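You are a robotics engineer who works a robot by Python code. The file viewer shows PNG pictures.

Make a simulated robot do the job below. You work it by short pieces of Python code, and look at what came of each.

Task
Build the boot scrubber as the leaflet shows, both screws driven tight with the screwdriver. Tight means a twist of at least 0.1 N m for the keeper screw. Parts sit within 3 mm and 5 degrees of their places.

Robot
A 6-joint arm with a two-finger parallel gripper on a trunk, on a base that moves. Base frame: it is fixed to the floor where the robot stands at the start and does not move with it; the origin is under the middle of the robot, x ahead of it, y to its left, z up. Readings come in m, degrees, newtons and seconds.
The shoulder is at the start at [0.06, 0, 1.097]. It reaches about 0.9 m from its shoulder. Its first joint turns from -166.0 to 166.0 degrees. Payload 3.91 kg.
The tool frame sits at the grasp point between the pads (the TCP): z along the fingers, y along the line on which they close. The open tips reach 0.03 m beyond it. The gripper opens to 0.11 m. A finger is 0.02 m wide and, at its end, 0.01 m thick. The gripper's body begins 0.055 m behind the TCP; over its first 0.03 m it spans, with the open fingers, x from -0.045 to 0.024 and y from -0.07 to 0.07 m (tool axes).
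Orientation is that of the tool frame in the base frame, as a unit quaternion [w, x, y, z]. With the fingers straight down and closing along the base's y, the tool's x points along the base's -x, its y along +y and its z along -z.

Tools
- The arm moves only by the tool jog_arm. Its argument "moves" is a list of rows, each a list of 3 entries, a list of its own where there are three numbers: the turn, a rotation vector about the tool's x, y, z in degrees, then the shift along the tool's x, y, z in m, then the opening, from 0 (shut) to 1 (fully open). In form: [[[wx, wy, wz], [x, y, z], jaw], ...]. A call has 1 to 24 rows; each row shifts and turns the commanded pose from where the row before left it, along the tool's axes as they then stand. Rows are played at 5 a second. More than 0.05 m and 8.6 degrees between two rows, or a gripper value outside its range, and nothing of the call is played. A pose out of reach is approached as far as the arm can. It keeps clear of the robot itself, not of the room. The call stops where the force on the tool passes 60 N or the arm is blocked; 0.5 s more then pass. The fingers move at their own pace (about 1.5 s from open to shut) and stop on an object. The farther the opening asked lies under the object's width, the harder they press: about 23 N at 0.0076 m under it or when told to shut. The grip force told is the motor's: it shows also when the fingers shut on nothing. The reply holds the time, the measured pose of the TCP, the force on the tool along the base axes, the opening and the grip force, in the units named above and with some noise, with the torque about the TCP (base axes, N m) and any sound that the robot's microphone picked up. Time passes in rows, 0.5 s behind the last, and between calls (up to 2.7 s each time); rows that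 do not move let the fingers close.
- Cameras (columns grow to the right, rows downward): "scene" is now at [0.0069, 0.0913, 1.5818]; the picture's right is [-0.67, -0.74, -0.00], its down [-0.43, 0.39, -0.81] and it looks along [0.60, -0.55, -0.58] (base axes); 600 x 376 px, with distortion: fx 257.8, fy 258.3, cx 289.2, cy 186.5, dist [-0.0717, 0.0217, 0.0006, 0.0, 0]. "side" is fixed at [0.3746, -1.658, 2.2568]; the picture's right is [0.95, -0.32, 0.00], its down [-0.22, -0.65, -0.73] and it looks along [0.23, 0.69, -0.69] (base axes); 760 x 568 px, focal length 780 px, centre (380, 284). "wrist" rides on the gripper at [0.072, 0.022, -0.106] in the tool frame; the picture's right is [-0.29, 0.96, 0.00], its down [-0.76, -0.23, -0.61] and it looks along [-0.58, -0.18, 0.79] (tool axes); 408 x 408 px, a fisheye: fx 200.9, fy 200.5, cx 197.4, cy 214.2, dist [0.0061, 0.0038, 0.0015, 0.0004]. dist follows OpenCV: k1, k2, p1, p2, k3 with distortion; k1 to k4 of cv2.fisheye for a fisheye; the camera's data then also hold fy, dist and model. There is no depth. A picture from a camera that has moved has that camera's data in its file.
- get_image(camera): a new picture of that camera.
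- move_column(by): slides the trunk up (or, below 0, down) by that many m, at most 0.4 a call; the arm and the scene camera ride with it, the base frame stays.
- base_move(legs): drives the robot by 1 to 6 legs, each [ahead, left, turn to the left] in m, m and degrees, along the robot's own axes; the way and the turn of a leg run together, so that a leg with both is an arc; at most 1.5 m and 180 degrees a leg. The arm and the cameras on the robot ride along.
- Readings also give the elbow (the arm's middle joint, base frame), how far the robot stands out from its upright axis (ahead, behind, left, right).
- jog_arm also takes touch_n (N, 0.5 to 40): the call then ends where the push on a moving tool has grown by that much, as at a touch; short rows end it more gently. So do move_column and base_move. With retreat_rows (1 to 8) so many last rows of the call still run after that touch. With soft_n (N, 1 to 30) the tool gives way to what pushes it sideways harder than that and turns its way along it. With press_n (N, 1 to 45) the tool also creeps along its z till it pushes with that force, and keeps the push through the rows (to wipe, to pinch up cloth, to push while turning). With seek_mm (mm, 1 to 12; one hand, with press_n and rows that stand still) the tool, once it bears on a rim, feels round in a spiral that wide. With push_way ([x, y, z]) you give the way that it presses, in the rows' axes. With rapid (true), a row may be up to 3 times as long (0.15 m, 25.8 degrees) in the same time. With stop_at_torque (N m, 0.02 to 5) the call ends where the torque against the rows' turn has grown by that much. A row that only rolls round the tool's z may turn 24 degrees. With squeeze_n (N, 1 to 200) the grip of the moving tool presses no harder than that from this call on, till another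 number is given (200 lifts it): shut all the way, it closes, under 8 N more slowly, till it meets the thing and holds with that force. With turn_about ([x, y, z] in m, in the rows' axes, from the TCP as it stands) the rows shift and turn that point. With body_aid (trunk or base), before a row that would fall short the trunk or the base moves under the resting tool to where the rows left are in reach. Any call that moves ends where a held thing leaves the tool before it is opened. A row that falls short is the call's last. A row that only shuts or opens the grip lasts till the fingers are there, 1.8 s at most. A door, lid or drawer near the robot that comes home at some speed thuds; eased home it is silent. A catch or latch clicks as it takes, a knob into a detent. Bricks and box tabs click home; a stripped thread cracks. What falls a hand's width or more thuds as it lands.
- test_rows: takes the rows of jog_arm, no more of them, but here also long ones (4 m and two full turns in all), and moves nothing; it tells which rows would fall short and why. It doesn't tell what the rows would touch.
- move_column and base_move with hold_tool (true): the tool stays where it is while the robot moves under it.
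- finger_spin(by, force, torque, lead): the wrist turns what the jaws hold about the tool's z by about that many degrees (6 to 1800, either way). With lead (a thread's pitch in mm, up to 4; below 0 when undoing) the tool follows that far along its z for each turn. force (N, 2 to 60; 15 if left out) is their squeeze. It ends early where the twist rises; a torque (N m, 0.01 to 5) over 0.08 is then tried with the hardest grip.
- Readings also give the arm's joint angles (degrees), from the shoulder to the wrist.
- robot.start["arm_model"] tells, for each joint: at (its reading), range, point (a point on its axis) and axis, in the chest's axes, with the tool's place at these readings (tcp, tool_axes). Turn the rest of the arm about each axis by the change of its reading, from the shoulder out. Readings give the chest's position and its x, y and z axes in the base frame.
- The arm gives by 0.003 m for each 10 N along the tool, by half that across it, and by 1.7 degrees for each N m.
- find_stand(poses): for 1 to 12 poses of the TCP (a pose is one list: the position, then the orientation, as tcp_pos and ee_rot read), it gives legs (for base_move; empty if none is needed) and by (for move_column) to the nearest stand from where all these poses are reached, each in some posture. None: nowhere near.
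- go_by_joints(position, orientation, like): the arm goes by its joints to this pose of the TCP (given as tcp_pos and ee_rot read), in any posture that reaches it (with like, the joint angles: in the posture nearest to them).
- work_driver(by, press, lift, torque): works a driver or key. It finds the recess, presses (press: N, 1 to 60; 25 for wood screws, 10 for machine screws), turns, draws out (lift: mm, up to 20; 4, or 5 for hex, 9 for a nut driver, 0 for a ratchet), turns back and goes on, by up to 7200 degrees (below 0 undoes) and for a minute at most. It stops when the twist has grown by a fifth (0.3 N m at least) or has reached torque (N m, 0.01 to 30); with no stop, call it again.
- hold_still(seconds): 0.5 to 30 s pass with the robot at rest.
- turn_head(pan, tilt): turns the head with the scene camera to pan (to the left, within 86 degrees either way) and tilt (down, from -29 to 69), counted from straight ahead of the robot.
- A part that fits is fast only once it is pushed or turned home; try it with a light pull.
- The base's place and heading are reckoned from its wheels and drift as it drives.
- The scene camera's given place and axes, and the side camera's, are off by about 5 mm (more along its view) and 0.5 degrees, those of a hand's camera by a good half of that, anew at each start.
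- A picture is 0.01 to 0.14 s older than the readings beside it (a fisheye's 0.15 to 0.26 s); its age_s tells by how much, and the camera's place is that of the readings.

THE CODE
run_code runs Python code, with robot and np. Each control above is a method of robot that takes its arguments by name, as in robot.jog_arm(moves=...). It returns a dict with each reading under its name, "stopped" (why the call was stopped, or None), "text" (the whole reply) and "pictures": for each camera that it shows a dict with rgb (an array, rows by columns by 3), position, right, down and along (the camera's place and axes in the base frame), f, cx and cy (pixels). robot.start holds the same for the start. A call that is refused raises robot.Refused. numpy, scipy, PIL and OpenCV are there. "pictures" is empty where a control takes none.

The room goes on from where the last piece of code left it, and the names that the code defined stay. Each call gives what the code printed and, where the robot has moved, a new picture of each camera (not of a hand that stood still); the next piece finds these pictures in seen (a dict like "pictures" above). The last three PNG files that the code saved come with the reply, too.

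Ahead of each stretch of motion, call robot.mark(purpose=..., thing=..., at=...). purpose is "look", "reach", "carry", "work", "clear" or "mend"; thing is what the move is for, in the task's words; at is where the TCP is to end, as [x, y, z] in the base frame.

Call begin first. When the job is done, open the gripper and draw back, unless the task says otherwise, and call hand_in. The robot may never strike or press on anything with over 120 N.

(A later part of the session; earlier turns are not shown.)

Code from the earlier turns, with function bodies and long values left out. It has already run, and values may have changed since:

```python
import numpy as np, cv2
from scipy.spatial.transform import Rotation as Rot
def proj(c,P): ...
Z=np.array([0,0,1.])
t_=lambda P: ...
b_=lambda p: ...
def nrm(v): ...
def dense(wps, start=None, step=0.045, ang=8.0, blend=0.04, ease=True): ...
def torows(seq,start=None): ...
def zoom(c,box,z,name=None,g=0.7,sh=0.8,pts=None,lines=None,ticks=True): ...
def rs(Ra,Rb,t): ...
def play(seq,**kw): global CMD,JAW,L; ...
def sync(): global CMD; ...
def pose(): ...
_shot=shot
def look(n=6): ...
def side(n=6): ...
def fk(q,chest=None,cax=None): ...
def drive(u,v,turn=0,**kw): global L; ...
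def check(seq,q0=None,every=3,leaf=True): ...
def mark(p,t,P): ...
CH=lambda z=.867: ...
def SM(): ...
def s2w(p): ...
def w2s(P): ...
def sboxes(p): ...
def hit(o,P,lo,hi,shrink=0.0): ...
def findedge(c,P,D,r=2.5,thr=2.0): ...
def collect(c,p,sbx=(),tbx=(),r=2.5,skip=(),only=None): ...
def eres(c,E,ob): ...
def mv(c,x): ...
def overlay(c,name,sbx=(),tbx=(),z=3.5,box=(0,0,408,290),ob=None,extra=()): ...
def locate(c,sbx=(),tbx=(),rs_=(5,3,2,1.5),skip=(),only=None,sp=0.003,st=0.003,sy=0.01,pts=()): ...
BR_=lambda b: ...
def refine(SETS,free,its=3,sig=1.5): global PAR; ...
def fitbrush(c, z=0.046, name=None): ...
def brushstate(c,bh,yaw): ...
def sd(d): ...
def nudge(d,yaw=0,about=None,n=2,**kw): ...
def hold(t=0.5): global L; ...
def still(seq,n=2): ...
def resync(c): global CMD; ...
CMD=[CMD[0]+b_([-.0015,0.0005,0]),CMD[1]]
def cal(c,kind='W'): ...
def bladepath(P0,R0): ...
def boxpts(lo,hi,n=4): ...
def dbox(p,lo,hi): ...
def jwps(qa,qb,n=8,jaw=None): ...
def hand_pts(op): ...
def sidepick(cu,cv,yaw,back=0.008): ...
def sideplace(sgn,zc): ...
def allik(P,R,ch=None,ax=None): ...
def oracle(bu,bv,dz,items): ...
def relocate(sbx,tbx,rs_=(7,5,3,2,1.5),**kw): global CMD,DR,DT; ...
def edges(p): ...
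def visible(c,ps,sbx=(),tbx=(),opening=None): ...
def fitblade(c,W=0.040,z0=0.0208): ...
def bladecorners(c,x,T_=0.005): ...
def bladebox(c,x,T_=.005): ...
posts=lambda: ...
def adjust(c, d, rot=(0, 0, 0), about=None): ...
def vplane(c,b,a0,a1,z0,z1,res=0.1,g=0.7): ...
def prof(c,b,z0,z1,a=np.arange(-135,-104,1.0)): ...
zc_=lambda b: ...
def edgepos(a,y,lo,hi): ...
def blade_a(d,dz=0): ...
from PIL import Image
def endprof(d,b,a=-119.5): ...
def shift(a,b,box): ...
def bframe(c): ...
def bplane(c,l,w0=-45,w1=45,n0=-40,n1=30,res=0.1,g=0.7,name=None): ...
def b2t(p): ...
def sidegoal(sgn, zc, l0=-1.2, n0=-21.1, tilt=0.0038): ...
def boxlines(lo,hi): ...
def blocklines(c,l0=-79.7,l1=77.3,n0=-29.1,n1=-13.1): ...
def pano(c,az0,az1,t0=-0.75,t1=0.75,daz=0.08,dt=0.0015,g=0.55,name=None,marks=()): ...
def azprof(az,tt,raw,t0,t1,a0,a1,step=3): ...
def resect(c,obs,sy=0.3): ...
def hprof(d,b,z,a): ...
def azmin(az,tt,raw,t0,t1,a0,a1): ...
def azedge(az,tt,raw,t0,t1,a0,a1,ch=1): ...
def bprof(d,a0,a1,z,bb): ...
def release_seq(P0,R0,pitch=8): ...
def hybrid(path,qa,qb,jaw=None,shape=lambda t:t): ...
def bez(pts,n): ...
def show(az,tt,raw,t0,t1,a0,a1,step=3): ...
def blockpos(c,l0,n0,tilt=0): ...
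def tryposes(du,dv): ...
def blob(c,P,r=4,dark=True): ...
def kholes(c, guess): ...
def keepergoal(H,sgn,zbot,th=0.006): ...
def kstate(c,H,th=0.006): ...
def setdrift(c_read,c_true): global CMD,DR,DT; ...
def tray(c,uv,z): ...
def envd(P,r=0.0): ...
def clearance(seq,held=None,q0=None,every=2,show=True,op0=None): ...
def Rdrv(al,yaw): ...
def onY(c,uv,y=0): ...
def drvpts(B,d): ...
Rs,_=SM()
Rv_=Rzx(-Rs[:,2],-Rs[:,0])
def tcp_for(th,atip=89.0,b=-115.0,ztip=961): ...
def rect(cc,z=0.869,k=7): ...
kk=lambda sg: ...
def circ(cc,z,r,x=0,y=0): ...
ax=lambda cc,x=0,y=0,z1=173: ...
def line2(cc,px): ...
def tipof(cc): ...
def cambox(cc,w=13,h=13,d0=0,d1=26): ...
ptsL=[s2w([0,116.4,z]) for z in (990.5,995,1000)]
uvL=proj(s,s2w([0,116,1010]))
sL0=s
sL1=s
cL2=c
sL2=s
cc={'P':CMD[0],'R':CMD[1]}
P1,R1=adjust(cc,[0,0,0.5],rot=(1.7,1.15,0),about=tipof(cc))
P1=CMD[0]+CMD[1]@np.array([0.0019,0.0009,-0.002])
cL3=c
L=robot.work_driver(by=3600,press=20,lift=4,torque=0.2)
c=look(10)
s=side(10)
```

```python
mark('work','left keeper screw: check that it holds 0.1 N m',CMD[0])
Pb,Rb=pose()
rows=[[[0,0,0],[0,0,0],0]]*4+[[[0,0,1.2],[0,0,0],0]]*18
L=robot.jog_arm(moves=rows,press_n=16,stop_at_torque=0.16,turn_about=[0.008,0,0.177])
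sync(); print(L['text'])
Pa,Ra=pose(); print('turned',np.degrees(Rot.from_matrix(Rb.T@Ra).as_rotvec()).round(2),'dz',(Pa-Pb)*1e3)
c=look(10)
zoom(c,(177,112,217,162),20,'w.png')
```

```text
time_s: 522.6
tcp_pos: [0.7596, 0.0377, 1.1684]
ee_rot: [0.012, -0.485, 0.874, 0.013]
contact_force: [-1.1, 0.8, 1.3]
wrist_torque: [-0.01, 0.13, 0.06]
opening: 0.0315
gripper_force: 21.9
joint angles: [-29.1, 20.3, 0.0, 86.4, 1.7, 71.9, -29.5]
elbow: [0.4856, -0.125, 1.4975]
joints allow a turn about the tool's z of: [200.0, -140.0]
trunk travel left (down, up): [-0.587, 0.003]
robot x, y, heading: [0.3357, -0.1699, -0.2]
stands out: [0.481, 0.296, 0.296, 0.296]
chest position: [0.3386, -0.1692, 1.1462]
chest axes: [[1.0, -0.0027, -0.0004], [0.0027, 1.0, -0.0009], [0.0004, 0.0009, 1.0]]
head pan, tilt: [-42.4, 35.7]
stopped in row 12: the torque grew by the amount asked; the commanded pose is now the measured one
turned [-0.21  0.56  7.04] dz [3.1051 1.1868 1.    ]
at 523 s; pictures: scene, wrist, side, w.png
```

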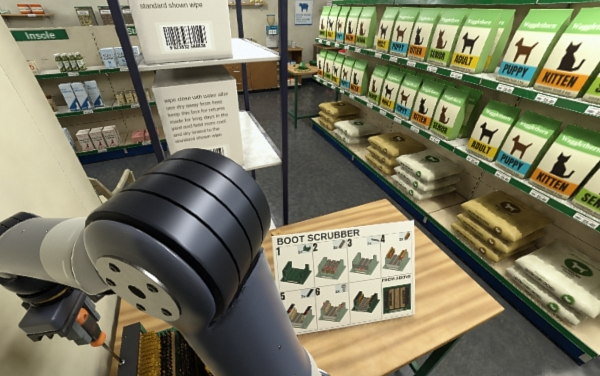

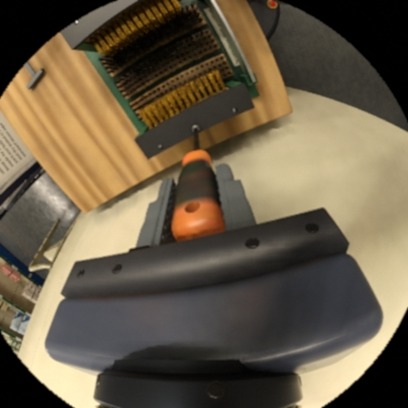

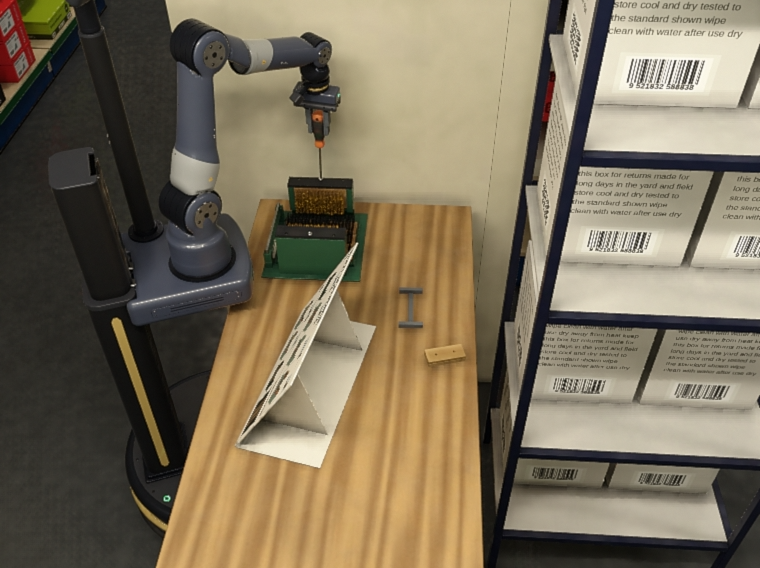

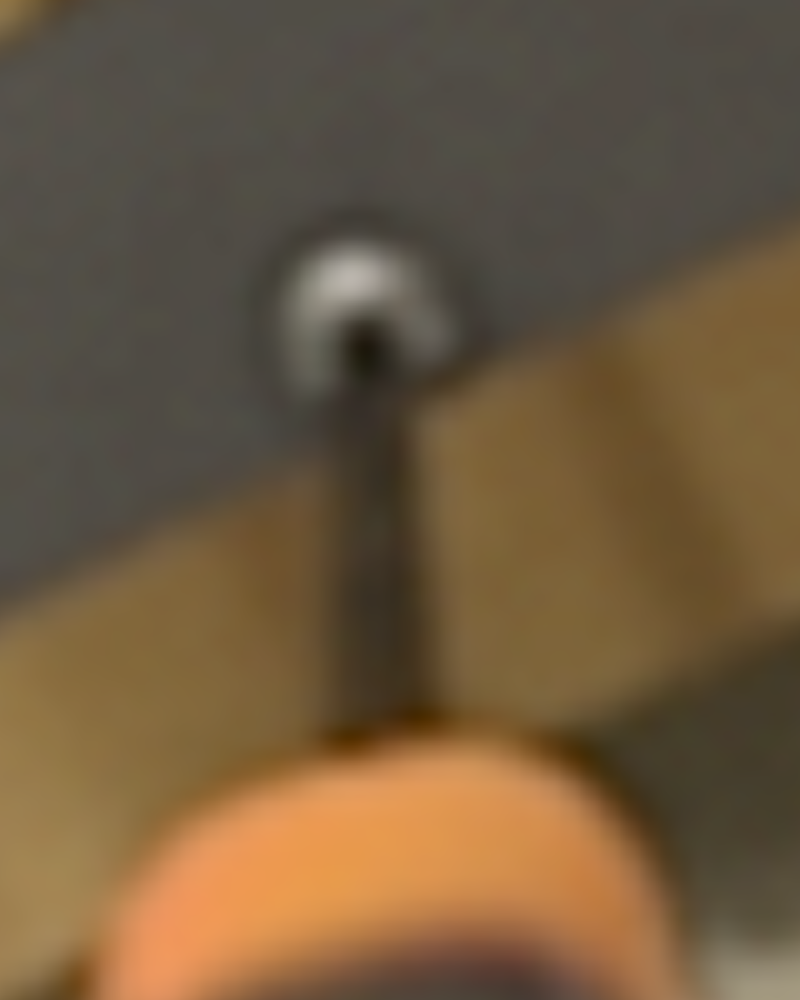

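```python
print('tip in hand',tray(c,(177+365/20,112+325/20),0.174))
sync(); P0,R0=CMD[0].copy(),CMD[1].copy()
DT2=np.array([0.0085,-0.001,0.176]); BP=np.array([-0.0025,0,-0.005]); dD=nrm(DT2-BP); LD=np.linalg.norm(DT2-BP)
HD2=drvpts(BP,dD)
Rg2=Rdrv(27,-0.7)
tipT=np.array([0.607,-0.001,0.856])
Pc=b_(tipT)-Rg2@DT2; print('first contact tcp',t_(Pc))
Pa_=Pc+Z*0.018
ctrl=[P0-R0[:,2]*0.012,b_([0.705,0.315,1.25]),b_([0.83,0.06,1.27]),b_([0.86,0.0,1.10]),b_([0.79,-0.001,1.0]),Pa_]
from math import comb
def bz(C,t): n=len(C)-1; return sum(comb(n,k)*t**k*(1-t)**(n-k)*C[k] for k in range(n+1))
ts=np.linspace(0,1,41)[1:]
sm=lambda t,a,b:(lambda x:x*x*(3-2*x)*.5+x*.5)(np.clip((t-a)/(b-a),0,1))
yaw0=np.degrees(Rot.from_matrix(R0@Rv_.T).as_rotvec()[2]); print('roll',yaw0)
def Rpath(t):
    Rt=rs(Rdrv(90,-0.7),Rg2,sm(t,0.22,0.93)); Rr=rs(R0,Rdrv(90,-0.7),sm(t,0.02,0.55))
    return Rt@Rdrv(90,-0.7).T@Rr
wps=[(bz(ctrl,t),Rpath(t),0) for t in ts]
seq=[(P0-R0[:,2]*0.003,R0,0),(ctrl[0],R0,0)]+dense(wps,start=(ctrl[0],R0),step=0.035,ang=8)
print(len(seq))
clearance(seq,HD2,op0=0.032,every=1)
print([t_(p+r@DT2).round(3) for p,r,j in seq[::2]])
```

```text
tip in hand [ 10.1726   0.1243 174.    ]
first contact tcp [ 0.7677 -0.002   0.9283]
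roll 79.90085140941927
21
0 [0.697 0.319 1.171] [-29.  20.  86.   2.  72. -29.] e0 {'h_scr': -2}
1 [0.697 0.319 1.18 ] [-29.  19.  85.   2.  74. -29.] e0 {'h_scr': 6}
2 [0.701 0.312 1.196] [-28.  18.  84.   2.  76. -28.] e0 {'h_scr': 22}
3 [0.713 0.29  1.212] [-25.  17.  83.   1.  79. -23.] e0 {}
4 [0.726 0.266 1.219] [-21.  15.  84.   1.  80. -19.] e0 {}
5 [0.739 0.241 1.222] [-17.  14.  85.   1.  80. -15.] e0 {}
6 [0.751 0.217 1.222] [-13.  14.  85.   2.  82. -12.] e0 {}
7 [0.762 0.193 1.218] [-9. 15. 85.  3. 83. -9.] e0 {}
8 [0.772 0.17  1.213] [-4. 16. 84.  4. 85. -7.] e0 {}
9 [0.782 0.147 1.204] [-0. 18. 83.  4. 87. -4.] e0 {}
10 [0.791 0.125 1.194] [ 4. 21. 82.  5. 89. -1.] e0 {'h_scr': 35}
11 [0.799 0.104 1.18 ] [ 7. 24. 81.  5. 92.  2.] e0 {'h_scr': 24}
12 [0.806 0.083 1.163] [10. 28. 80.  5. 94.  5.] e0 {'h_scr': 13}
13 [0.811 0.061 1.141] [13. 33. 78.  4. 97.  7.] e0 {'h_scr': 13}
14 [0.814 0.042 1.114] [16. 38. 76.  3. 99.  6.] e0 {'h_scr': 33}
15 [0.813 0.025 1.085] [ 18.  44.  75.   3. 102.   4.] e0 {}
16 [0.808 0.013 1.054] [ 20.  50.  74.   2. 104.   2.] e0 {'leaf': 28}
17 [0.8   0.005 1.022] [ 20.  56.  73.   1. 105.   1.] e0 {'leaf': 29}
18 [0.788 0.    0.991] [ 21.  61.  72.   1. 106.   1.] e0 {'leaf': 37}
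19 [ 0.774 -0.002  0.96 ] [ 21.  66.  73.   1. 105.   1.] e0 {'leaf': 35, 'h_tab': 35}
20 [ 0.768 -0.002  0.946] [ 21.  67.  74.   1. 103.   1.] e0 {'scr': 35, 'leaf': 33, 'h_tab': 21}
worst {'scr': 35, 'tab': 70, 'wall': 83, 'leaf': 28, 'chest': 156, 'rest': 84, 'h_scr': -2, 'h_tab': 21, 'h_wall': 112, 'h_leaf': 42, 'h_chest': 54, 'h_rest': 136}
[array([0.695, 0.317, 0.995]), array([0.7  , 0.309, 1.02 ]), array([0.723, 0.263, 1.043]), array([0.742, 0.214, 1.046]), array([0.746, 0.167, 1.038]), array([0.743, 0.124, 1.024]), array([0.732, 0.082, 1.003]), array([0.708, 0.042, 0.973]), array([0.673, 0.014, 0.941]), array([0.632, 0.001, 0.909]), array([ 0.607, -0.001,  0.874])]
at 523 s; pictures: none, as the robot has not moved
```

```python
DT2=np.array([0.0095,0.0,0.176]); dD=nrm(DT2-BP); LD=np.linalg.norm(DT2-BP); HD2=drvpts(BP,dD)
tipT=np.array([0.612,0.002,0.8555])
Pc=b_(tipT)-Rg2@DT2; Pa_=Pc+Z*0.018
ctrl=[P0-R0[:,2]*0.012,b_([0.705,0.315,1.24]),b_([0.80,0.03,1.31]),b_([0.86,0.0,1.16]),b_([0.79,0.002,1.0]),Pa_]
wps=[(bz(ctrl,t),Rpath(t),0) for t in ts]
seq=still([(P0-R0[:,2]*0.003,R0,0),(ctrl[0],R0,0)]+dense(wps,start=(ctrl[0],R0),step=0.035,ang=8),2)
print(len(seq))
q=clearance(seq,HD2,op0=0.032,every=1)
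def laypose(h):  # pivot h above the table
    dz=0.853+h-tipT[2]; pv=tipT+np.array([np.sqrt(LD**2-dz**2)*np.cos(np.radians(-0.7)),np.sqrt(LD**2-dz**2)*np.sin(np.radians(-0.7)),dz])
    return b_(pv)-Rg2@BP
lay=[(laypose(h),Rg2,0) for h in (0.07,0.06,0.05,0.04,0.03,0.025)]
clearance(lay,None,q0=q,every=1) if False else clearance([(p,r,0.36) for p,r,j in lay],None,q0=q,every=1)
print(robot.test_rows(moves=torows(seq[:-2]+[lay[-1]]))['text'])
```

```text
24
0 [0.697 0.319 1.171] [-29.  20.  86.   2.  72. -29.] e0 {'h_scr': -2}
1 [0.697 0.319 1.18 ] [-29.  19.  85.   2.  74. -29.] e0 {'h_scr': 6}
2 [0.701 0.311 1.195] [-28.  18.  84.   2.  76. -28.] e0 {'h_scr': 21}
3 [0.711 0.288 1.212] [-25.  16.  84.   1.  79. -23.] e0 {}
4 [0.721 0.262 1.223] [-21.  14.  84.   1.  80. -19.] e0 {}
5 [0.732 0.236 1.23 ] [-17.  12.  85.   1.  82. -16.] e0 {}
6 [0.742 0.21  1.233] [-13.  12.  85.   2.  83. -13.] e0 {}
7 [0.752 0.186 1.234] [ -8.  12.  85.   3.  86. -10.] e0 {}
8 [0.762 0.162 1.232] [-4. 13. 84.  4. 88. -7.] e0 {}
9 [0.771 0.14  1.227] [ 0. 15. 83.  4. 90. -4.] e0 {}
10 [0.78  0.118 1.22 ] [ 4. 17. 82.  4. 93. -2.] e0 {}
11 [0.788 0.097 1.209] [ 8. 20. 81.  5. 95.  1.] e0 {}
12 [0.796 0.077 1.195] [11. 24. 79.  4. 98.  4.] e0 {}
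13 [0.802 0.057 1.175] [ 14.  28.  78.   4. 100.   6.] e0 {'h_scr': 36}
14 [0.807 0.038 1.149] [ 16.  34.  76.   3. 103.   6.] e0 {'h_scr': 39}
15 [0.809 0.024 1.119] [ 18.  40.  75.   3. 104.   4.] e0 {}
16 [0.807 0.014 1.087] [ 19.  45.  74.   2. 106.   2.] e0 {}
17 [0.803 0.008 1.055] [ 20.  51.  73.   2. 107.   2.] e0 {'leaf': 23}
18 [0.797 0.004 1.023] [ 21.  57.  72.   1. 107.   1.] e0 {'leaf': 29}
19 [0.788 0.001 0.991] [ 21.  62.  72.   1. 107.   1.] e0 {'leaf': 39}
20 [0.778 0.    0.959] [ 21.  66.  72.   1. 105.   1.] e0 {'leaf': 38, 'h_tab': 35}
21 [0.773 0.    0.945] [ 21.  67.  72.   1. 103.   1.] e0 {'scr': 38, 'leaf': 38, 'h_tab': 21}
22 [0.773 0.    0.945] [ 21.  67.  72.   1. 103.   1.] e0 {'scr': 38, 'leaf': 38, 'h_tab': 21}
23 [0.773 0.    0.945] [ 21.  67.  72.   1. 103.   1.] e0 {'scr': 38, 'leaf': 38, 'h_tab': 21}
worst {'scr': 38, 'tab': 69, 'wall': 83, 'leaf': 23, 'chest': 162, 'rest': 81, 'h_scr': -2, 'h_tab': 21, 'h_wall': 112, 'h_leaf': 45, 'h_chest': 58, 'h_rest': 130}
0 [0.775 0.    0.923] [ 21.  70.  71.   1. 102.   1.] e0 {'scr': 38, 'leaf': 37}
1 [ 0.778 -0.     0.913] [ 21.  72.  69.   1. 102.   1.] e0 {'scr': 38, 'tab': 37}
2 [ 0.781 -0.     0.903] [ 21.  74.  68.   1. 102.   1.] e0 {'scr': 36, 'tab': 27}
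3 [ 0.784 -0.     0.893] [ 21.  75.  66.   1. 101.   1.] e0 {'scr': 31, 'tab': 17, 'rest': 32}
4 [ 0.786 -0.     0.883] [ 21.  77.  65.   1. 101.   1.] e0 {'scr': 26, 'tab': 7, 'rest': 24}
5 [ 0.786 -0.     0.878] [ 21.  78.  64.   1. 101.   1.] e0 {'scr': 24, 'tab': 2, 'rest': 22}
worst {'scr': 24, 'tab': 2, 'wall': 376, 'leaf': 37, 'chest': 162, 'rest': 22}
every row is in reach
at 523 s; pictures: scene, wrist, side
```

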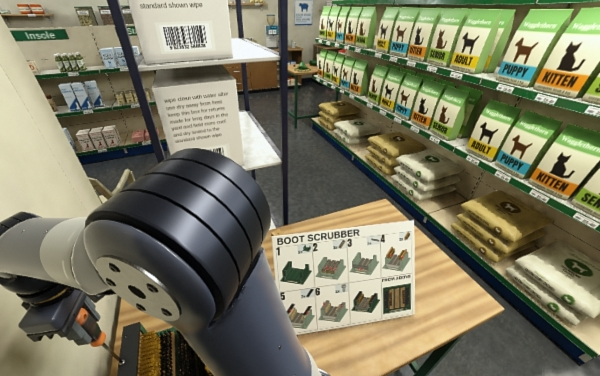

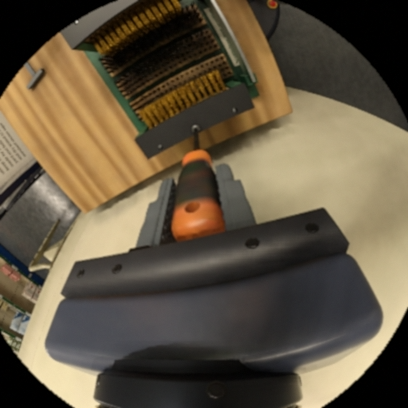

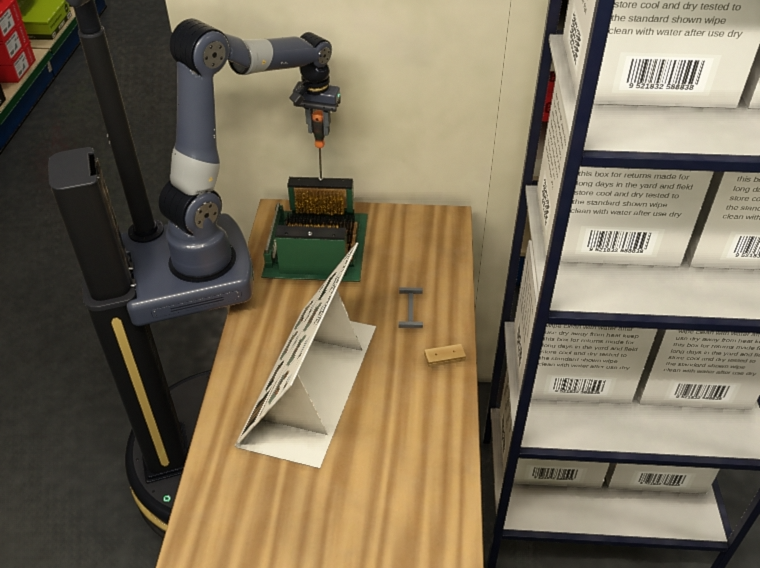

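```python
ctrl=[P0-R0[:,2]*0.012,b_([0.705,0.315,1.24]),b_([0.80,0.02,1.33]),b_([0.85,0.02,1.17]),b_([0.785,0.012,1.0]),Pa_]
wps=[(bz(ctrl,t),Rpath(t),0) for t in ts]
seq=[(P0-R0[:,2]*0.003,R0,0),(ctrl[0],R0,0)]+dense(wps,start=(ctrl[0],R0),step=0.035,ang=8)
print(len(seq))
import io,contextlib
buf=io.StringIO()
with contextlib.redirect_stdout(buf): clearance(seq[3:],HD2,op0=0.032,show=False)
print(buf.getvalue()); wst=eval(buf.getvalue().split('worst')[1])
ok=robot.test_rows(moves=torows(seq[:24]))['text']; print(ok)
if wst['leaf']>=28 and wst['h_scr']>=28 and 'every row' in ok and len(seq)<=24:
    mark('carry','screwdriver: back to its place on the table',lay[-1][0])
    play(still(seq,24-len(seq)) if len(seq)<24 else seq)
    c=look(6); s=side(6)
    zoom(c,(100,40,300,260),4,'w.png',pts=[b_([0.607,-0.003,0.853]),tipof(c)])
    u_=proj(s,b_([0.72,0,0.9])); zoom(s,(u_[0]-80,u_[1]-70,u_[0]+100,u_[1]+50),5,'s.png')
```

```text
22
worst {'scr': 35, 'tab': 69, 'wall': 114, 'leaf': 27, 'chest': 162, 'rest': 81, 'h_scr': 35, 'h_tab': 21, 'h_wall': 146, 'h_leaf': 45, 'h_chest': 58, 'h_rest': 130}

every row is in reach
at 523 s; pictures: scene, wrist, side
```

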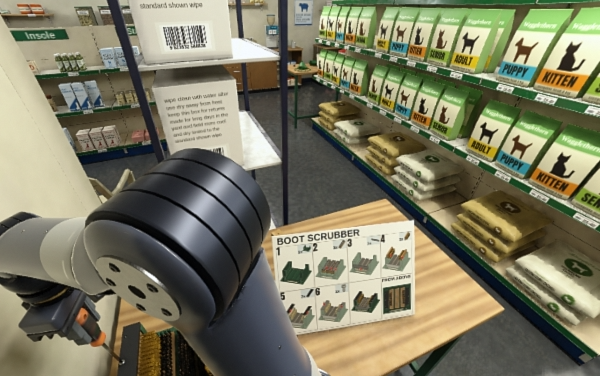

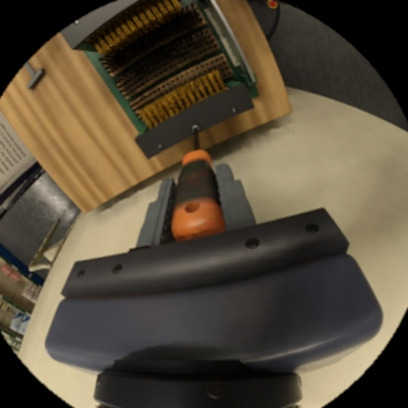

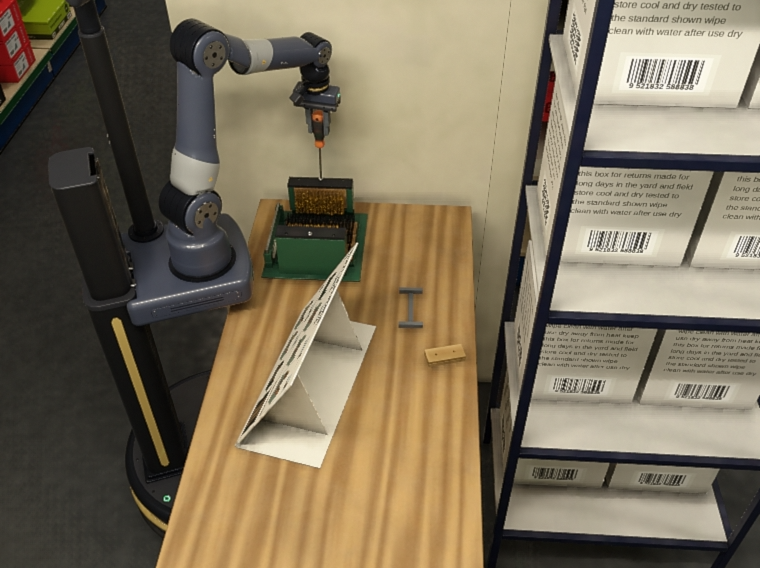

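```python
mark('carry','screwdriver: back to its place on the table',lay[-1][0])
play(still(seq,2))
c=look(6); s=side(6)
zoom(c,(100,40,300,260),4,'w.png',pts=[b_([0.607,-0.003,0.853]),tipof(c)])
u_=proj(s,b_([0.72,0,0.9])); zoom(s,(u_[0]-80,u_[1]-70,u_[0]+100,u_[1]+50),5,'s.png')
```

```text
t 528.2 tcp(T) [0.773  0.0015 0.9432] err mm [-0.1  1.4 -1.7] deg [ 0.29 -0.46  0.08] F(T) [-0.2  0.5 -0.7] Tq [-0.03 -0.02  0.  ] open 0.0315 22.3 q [20.8, 67.3, 0.0, 72.4, 1.3, 102.8, 0.6] chest z 1.1473
   mean F(T) [ 0.11  0.02 -0.88]
at 528 s; pictures: scene, wrist, side, w.png, s.png
```

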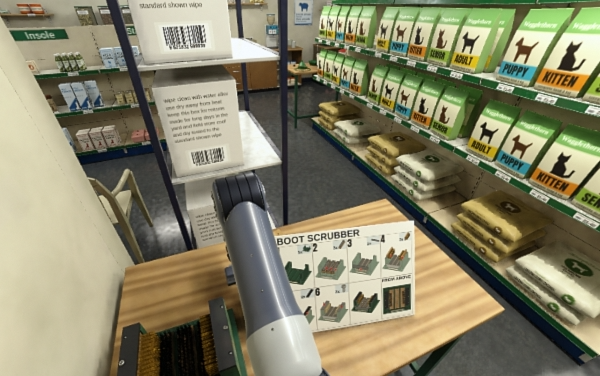

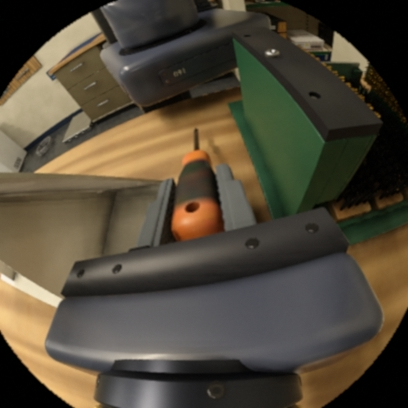

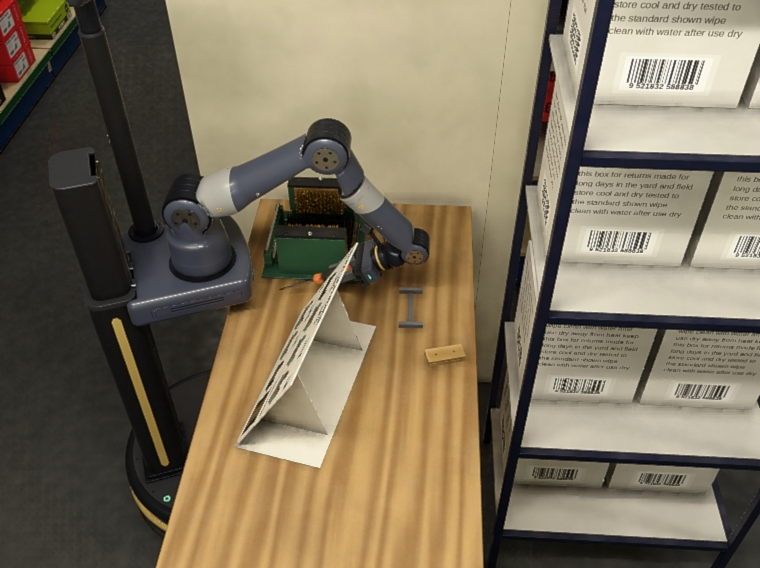

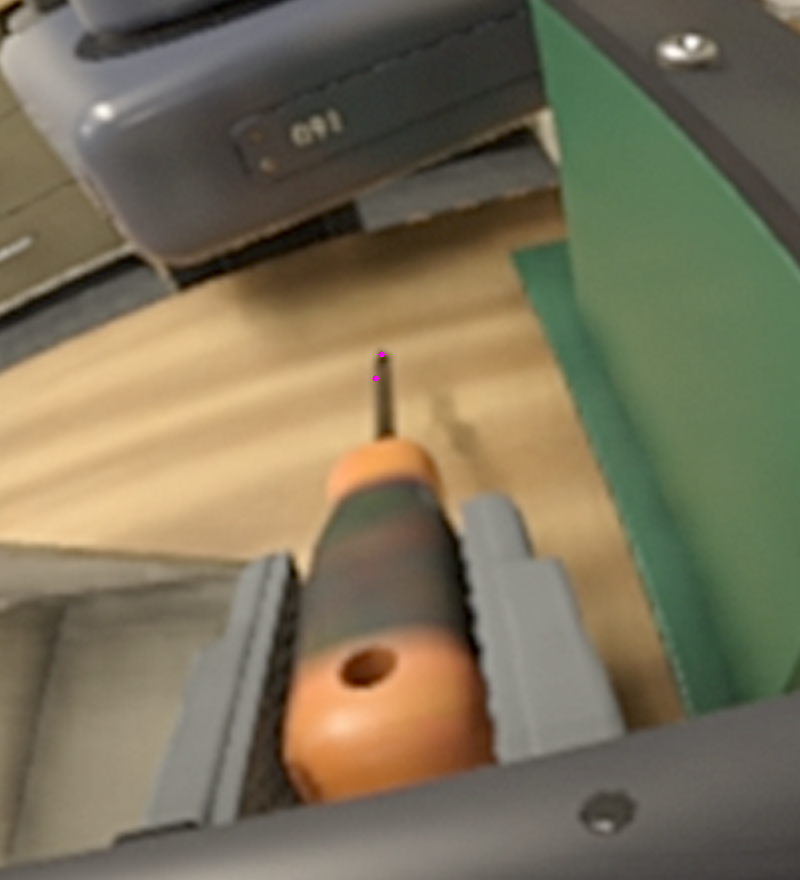

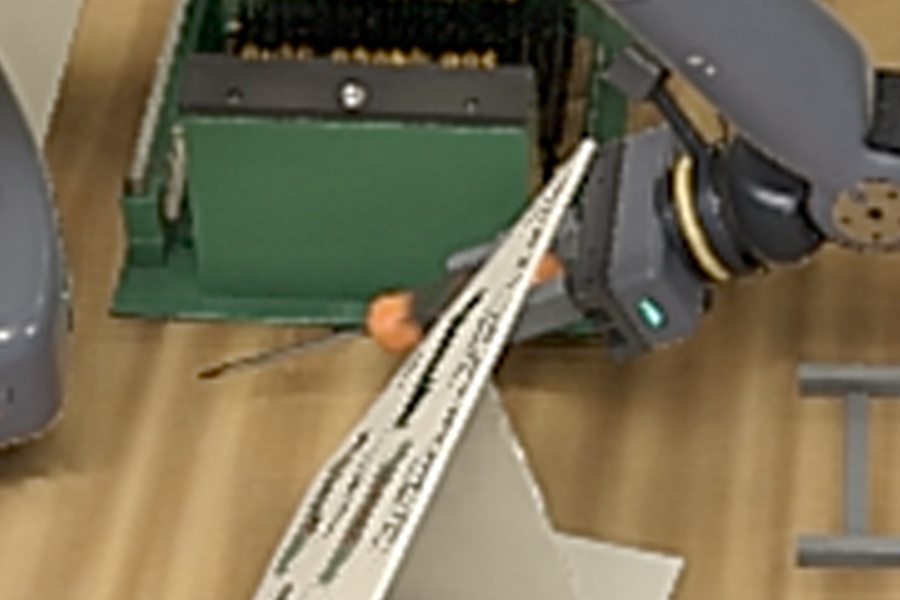

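```python
cRS=c
zoom(c,(252,38,292,68),20,'h.png',sh=0.5)
P,R=pose(); off=P-CMD[0]; print(t_(off))
wps=[(Pc-off,Rg2,0)]+[(laypose(h)-off,Rg2,0) for h in (0.06,0.05,0.04,0.03,0.0255)]
seq=dense(wps,step=0.008)
print([t_(p).round(4) for p,r,j in seq][-3:])
play(seq,touch_n=5)
c=look(6); s=side(6)
zoom(c,(100,40,300,260),4,'w.png',pts=[b_([0.607,-0.003,0.855])])
zoom(s,(u_[0]-80,u_[1]-70,u_[0]+100,u_[1]+50),5,'s.png')
```

```text
[-0.0001  0.0014 -0.0017]
[array([ 0.7847, -0.0015,  0.8908]), array([ 0.786 , -0.0015,  0.8835]), array([ 0.7864, -0.0016,  0.8802])]
t 531.3 tcp(T) [0.7883 0.0004 0.8804] err mm [1.8 1.9 0.2] deg [0.28 0.48 0.13] F(T) [ 0.8 -0.   1.5] Tq [-0.01  0.35  0.  ] open 0.0316 22.3 q [20.9, 77.6, 0.0, 64.1, 1.2, 101.7, 0.5] chest z 1.1473
at 531 s; pictures: scene, wrist, side, h.png, w.png, s.png
```

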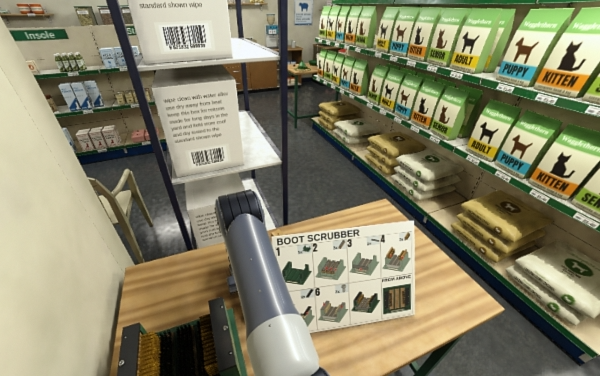

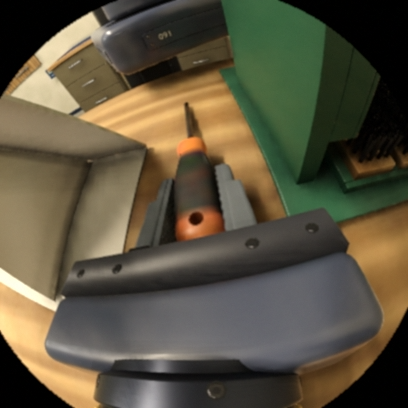

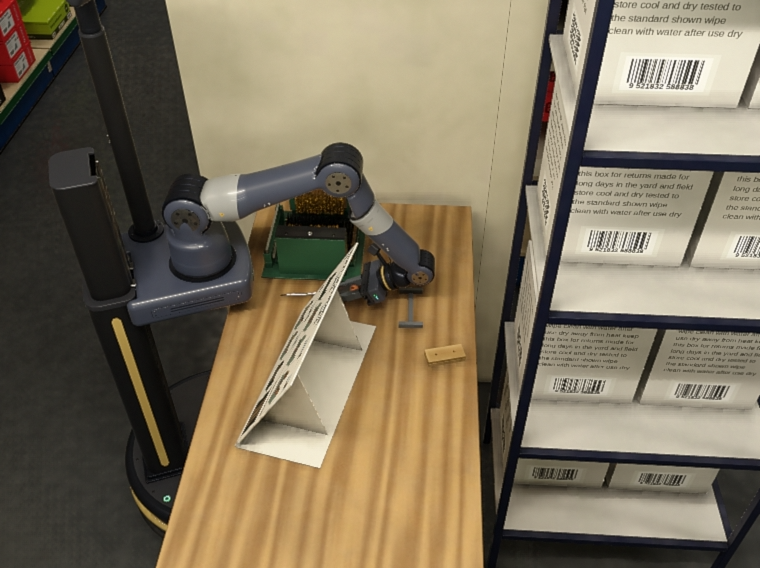

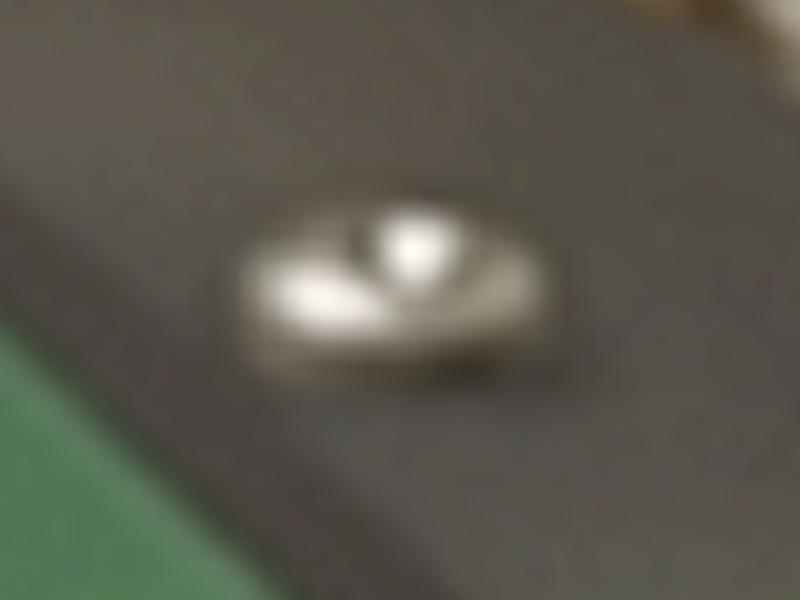

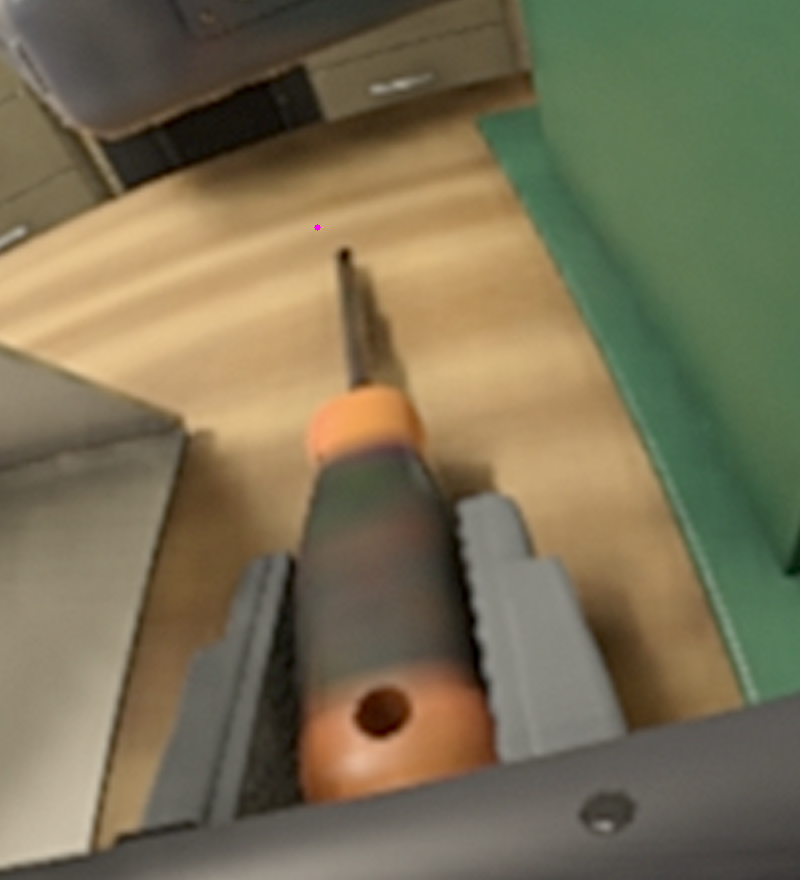

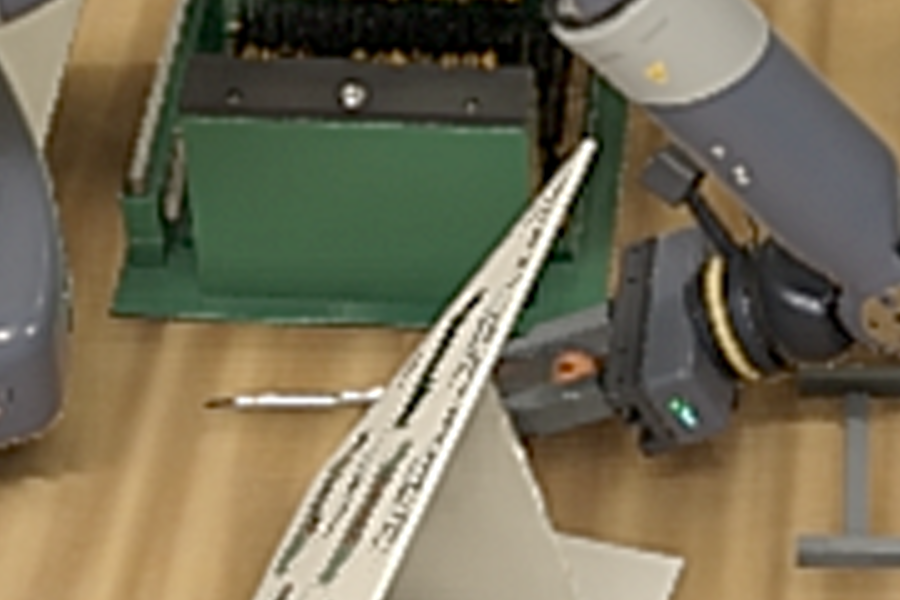

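```python
mark('clear','screwdriver: let it go on the table',b_([0.83,0.005,0.95]))
play([(CMD[0],CMD[1],0.33)]*3,squeeze_n=200)
print(L['text'])
c=look(6); s=side(6)
zoom(c,(100,40,300,260),4,'w.png',pts=[b_([0.607,-0.003,0.855])])
zoom(s,(u_[0]-80,u_[1]-70,u_[0]+100,u_[1]+50),5,'s.png')
```

```text
t 532.3 tcp(T) [ 0.7862 -0.0002  0.878 ] err mm [-0.2  1.3 -2.2] deg [ 0.16 -0.06 -0.01] F(T) [ 0.3 -1.1 -0.4] Tq [-0.01 -0.02  0.03] open 0.0367 0.0 q [20.9, 77.4, 0.0, 64.4, 1.1, 101.0, 0.7] chest z 1.1473
   mean F(T) [-0.08  0.02  0.58]
time_s: 532.3
tcp_pos: [0.7257, -0.2922, 0.878]
ee_rot: [-0.512, 0.164, 0.837, 0.102]
contact_force: [-0.1, -1.1, -0.4]
mean force: [-0.07, 0.05, 0.58]
wrist_torque: [-0.02, -0.01, 0.03]
opening: 0.0367
gripper_force: 0.0
joint angles: [20.9, 77.4, 0.0, 64.4, 1.1, 101.0, 0.7]
elbow: [0.7224, -0.2944, 1.2544]
joints allow a turn about the tool's z of: [170.0, -170.0]
trunk travel left (down, up): [-0.587, 0.003]
robot x, y, heading: [0.3356, -0.1699, -0.2]
stands out: [0.621, 0.296, 0.296, 0.296]
chest position: [0.3381, -0.1702, 1.1473]
chest axes: [[1.0, -0.0027, -0.0011], [0.0027, 1.0, 0.0001], [0.0011, -0.0001, 1.0]]
head pan, tilt: [-42.4, 35.7]
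at 532 s; pictures: scene, wrist, side, w.png, s.png
```

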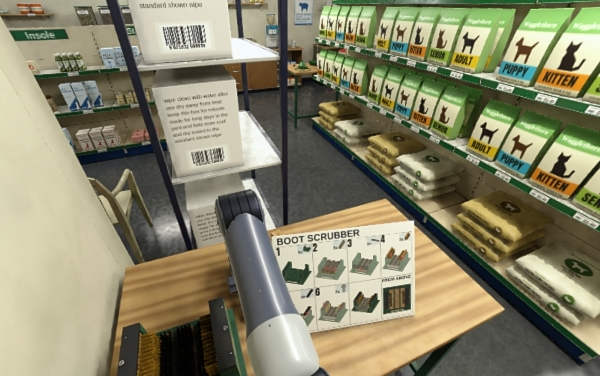

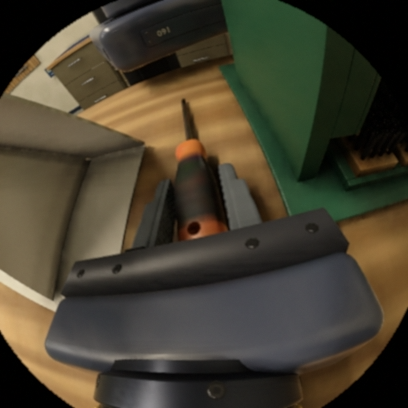

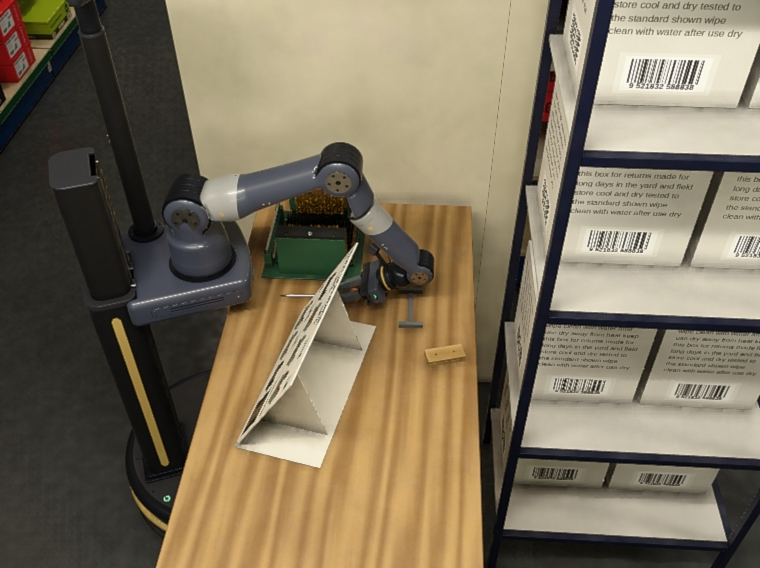

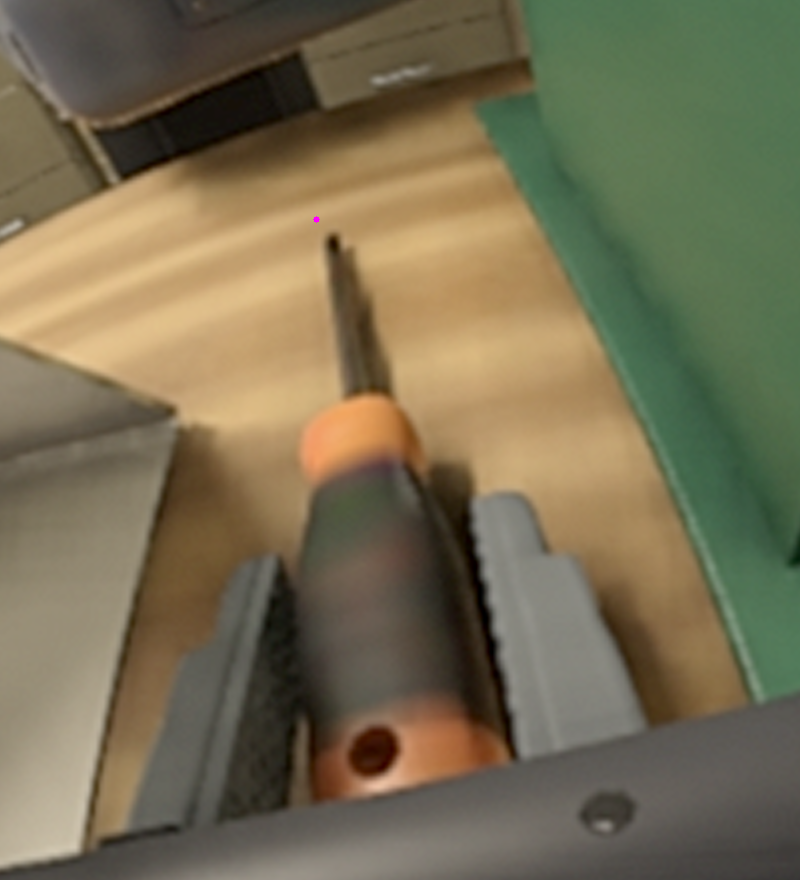

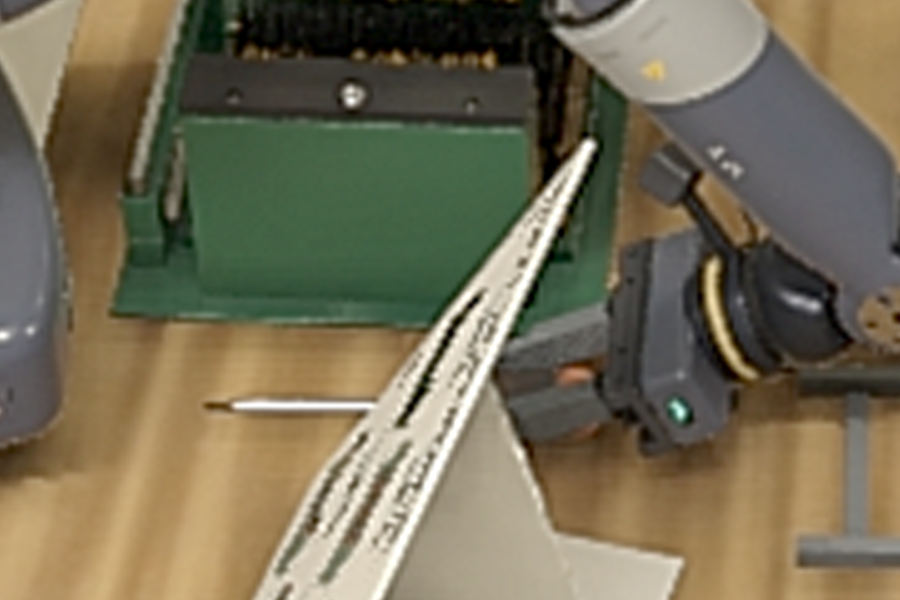

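```python
P0,R0=CMD[0].copy(),CMD[1].copy()
ctrl=[P0+Z*0.004,P0+b_([0.004,0.0,0.09]),b_([0.80,0.02,1.04]),b_([0.83,0.075,1.12])]
Rend=Rdrv(62,-8)
wps=[(bz(ctrl,t),rs(R0,Rend,sm(t,0.25,1.0)),0.42+0.05*min(t/0.2,1)+0.53*sm(t,0.62,1.0)) for t in np.linspace(0,1,21)[1:]]
seq=still([(ctrl[0],R0,0.42)]+dense(wps,start=(ctrl[0],R0),step=0.028,ang=7),2)
print([round(j,2) for p,r,j in seq])
clearance(seq,None,every=1)
print(robot.test_rows(moves=torows(seq))['text'])
```

```text
[0.42, 0.43, 0.46, 0.47, 0.47, 0.47, 0.47, 0.53, 0.68, 0.84, 0.96, 1.0, 1.0, 1.0]
0 [ 0.786 -0.002  0.884] [ 21.  77.  65.   1. 101.   1.] e0 {'scr': 25, 'tab': 8, 'leaf': 39, 'rest': 24}
1 [ 0.787 -0.001  0.898] [ 21.  75.  66.   1. 102.   1.] e0 {'scr': 32, 'tab': 22, 'rest': 33}
2 [0.789 0.    0.924] [ 21.  72.  67.   1. 104.   1.] e0 {'scr': 33}
3 [0.791 0.003 0.949] [ 21.  68.  68.   1. 106.   1.] e0 {'scr': 29, 'leaf': 39}
4 [0.794 0.008 0.974] [ 20.  64.  70.   2. 105.   2.] e0 {'scr': 24}
5 [0.798 0.014 0.999] [ 20.  58.  73.   3. 102.   4.] e0 {'scr': 22, 'leaf': 39}
6 [0.802 0.023 1.023] [ 19.  53.  75.   4. 100.   5.] e0 {'scr': 18, 'leaf': 33}
7 [0.807 0.032 1.046] [18. 48. 77.  5. 97.  7.] e0 {'scr': 31, 'leaf': 39}
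8 [0.813 0.043 1.068] [17. 43. 78.  6. 95.  9.] e0 {}
9 [0.82  0.056 1.09 ] [16. 40. 78.  7. 94. 12.] e0 {}
10 [0.827 0.069 1.111] [14. 38. 76.  7. 94. 14.] e0 {}
11 [0.83  0.075 1.12 ] [13. 37. 76.  7. 95. 15.] e0 {}
12 [0.83  0.075 1.12 ] [13. 37. 76.  7. 95. 15.] e0 {}
13 [0.83  0.075 1.12 ] [13. 37. 76.  7. 95. 15.] e0 {}
worst {'scr': 18, 'tab': 8, 'wall': 302, 'leaf': 33, 'chest': 174, 'rest': 24}
every row is in reach
at 532 s; pictures: scene, wrist, side
```

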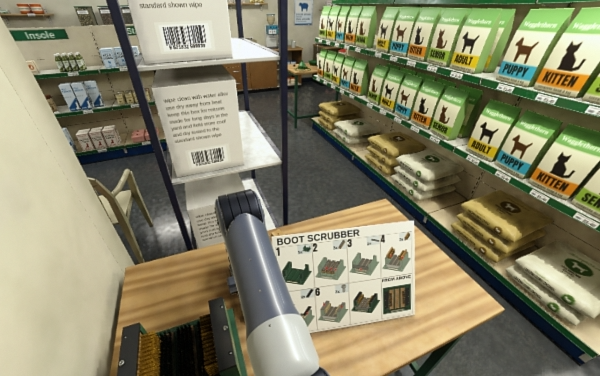

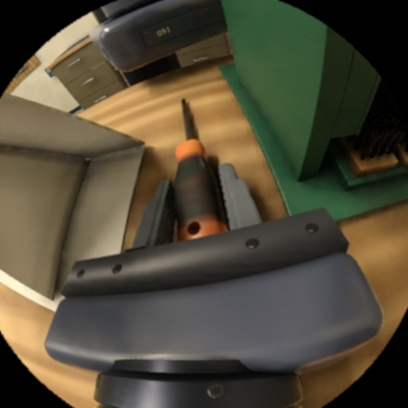

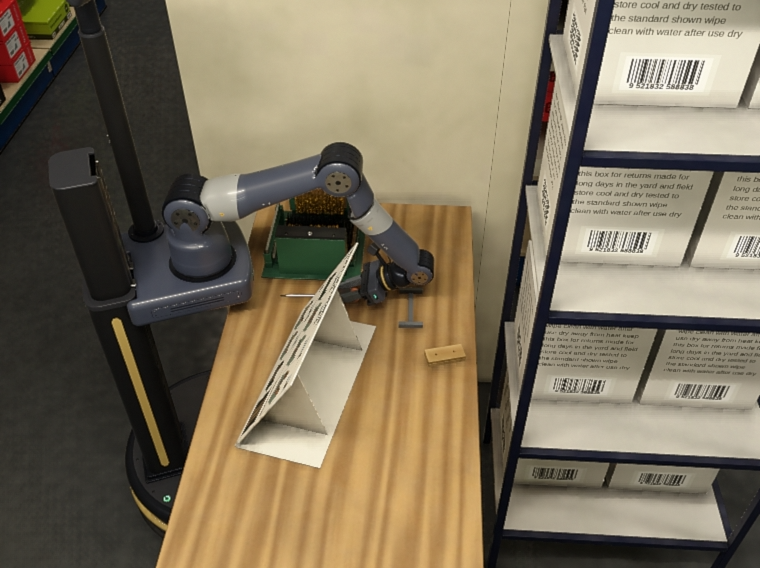

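```python
ctrl=[P0+Z*0.004,P0+b_([0.012,0.0,0.09]),b_([0.815,0.02,1.04]),b_([0.84,0.085,1.125])]
wps=[(bz(ctrl,t),rs(R0,Rend,sm(t,0.25,1.0)),0.42+0.05*min(t/0.2,1)+0.53*sm(t,0.62,1.0)) for t in np.linspace(0,1,21)[1:]]
seq=still([(ctrl[0],R0,0.42)]+dense(wps,start=(ctrl[0],R0),step=0.028,ang=7),3)
buf=io.StringIO()
with contextlib.redirect_stdout(buf): clearance(seq,None,show=False)
print(buf.getvalue()); wst=eval(buf.getvalue().split('worst')[1])
if wst['leaf']>=25 and wst['scr']>=20:
    mark('clear','screwdriver: let go and draw back',seq[-1][0])
    play(seq)
    c=look(10); s=side(10); cEnd=c; sEnd=s
    zoom(c,(110,20,380,230),3.6,'w.png')
    zoom(s,(240,160,480,380),4,'s.png')
    sc=_shot('scene',8); zoom(sc,(100,210,430,376),3.2,'sc.png')
```

```text
worst {'scr': 21, 'tab': 8, 'wall': 292, 'leaf': 39, 'chest': 174, 'rest': 24}

t 535.4 tcp(T) [0.8378 0.0864 1.1244] err mm [-2.2  1.4 -0.6] deg [ 0.2  -0.07 -0.34] F(T) [-0.8  0.1 -0.1] Tq [-0.01 -0.    0.01] open 0.1103 0.0 q [12.4, 37.9, 0.0, 72.8, 8.2, 96.1, 16.1] chest z 1.1473
   mean F(T) [ 0.25 -0.03  0.01]
at 535 s; pictures: scene, wrist, side, w.png, s.png, sc.png
```

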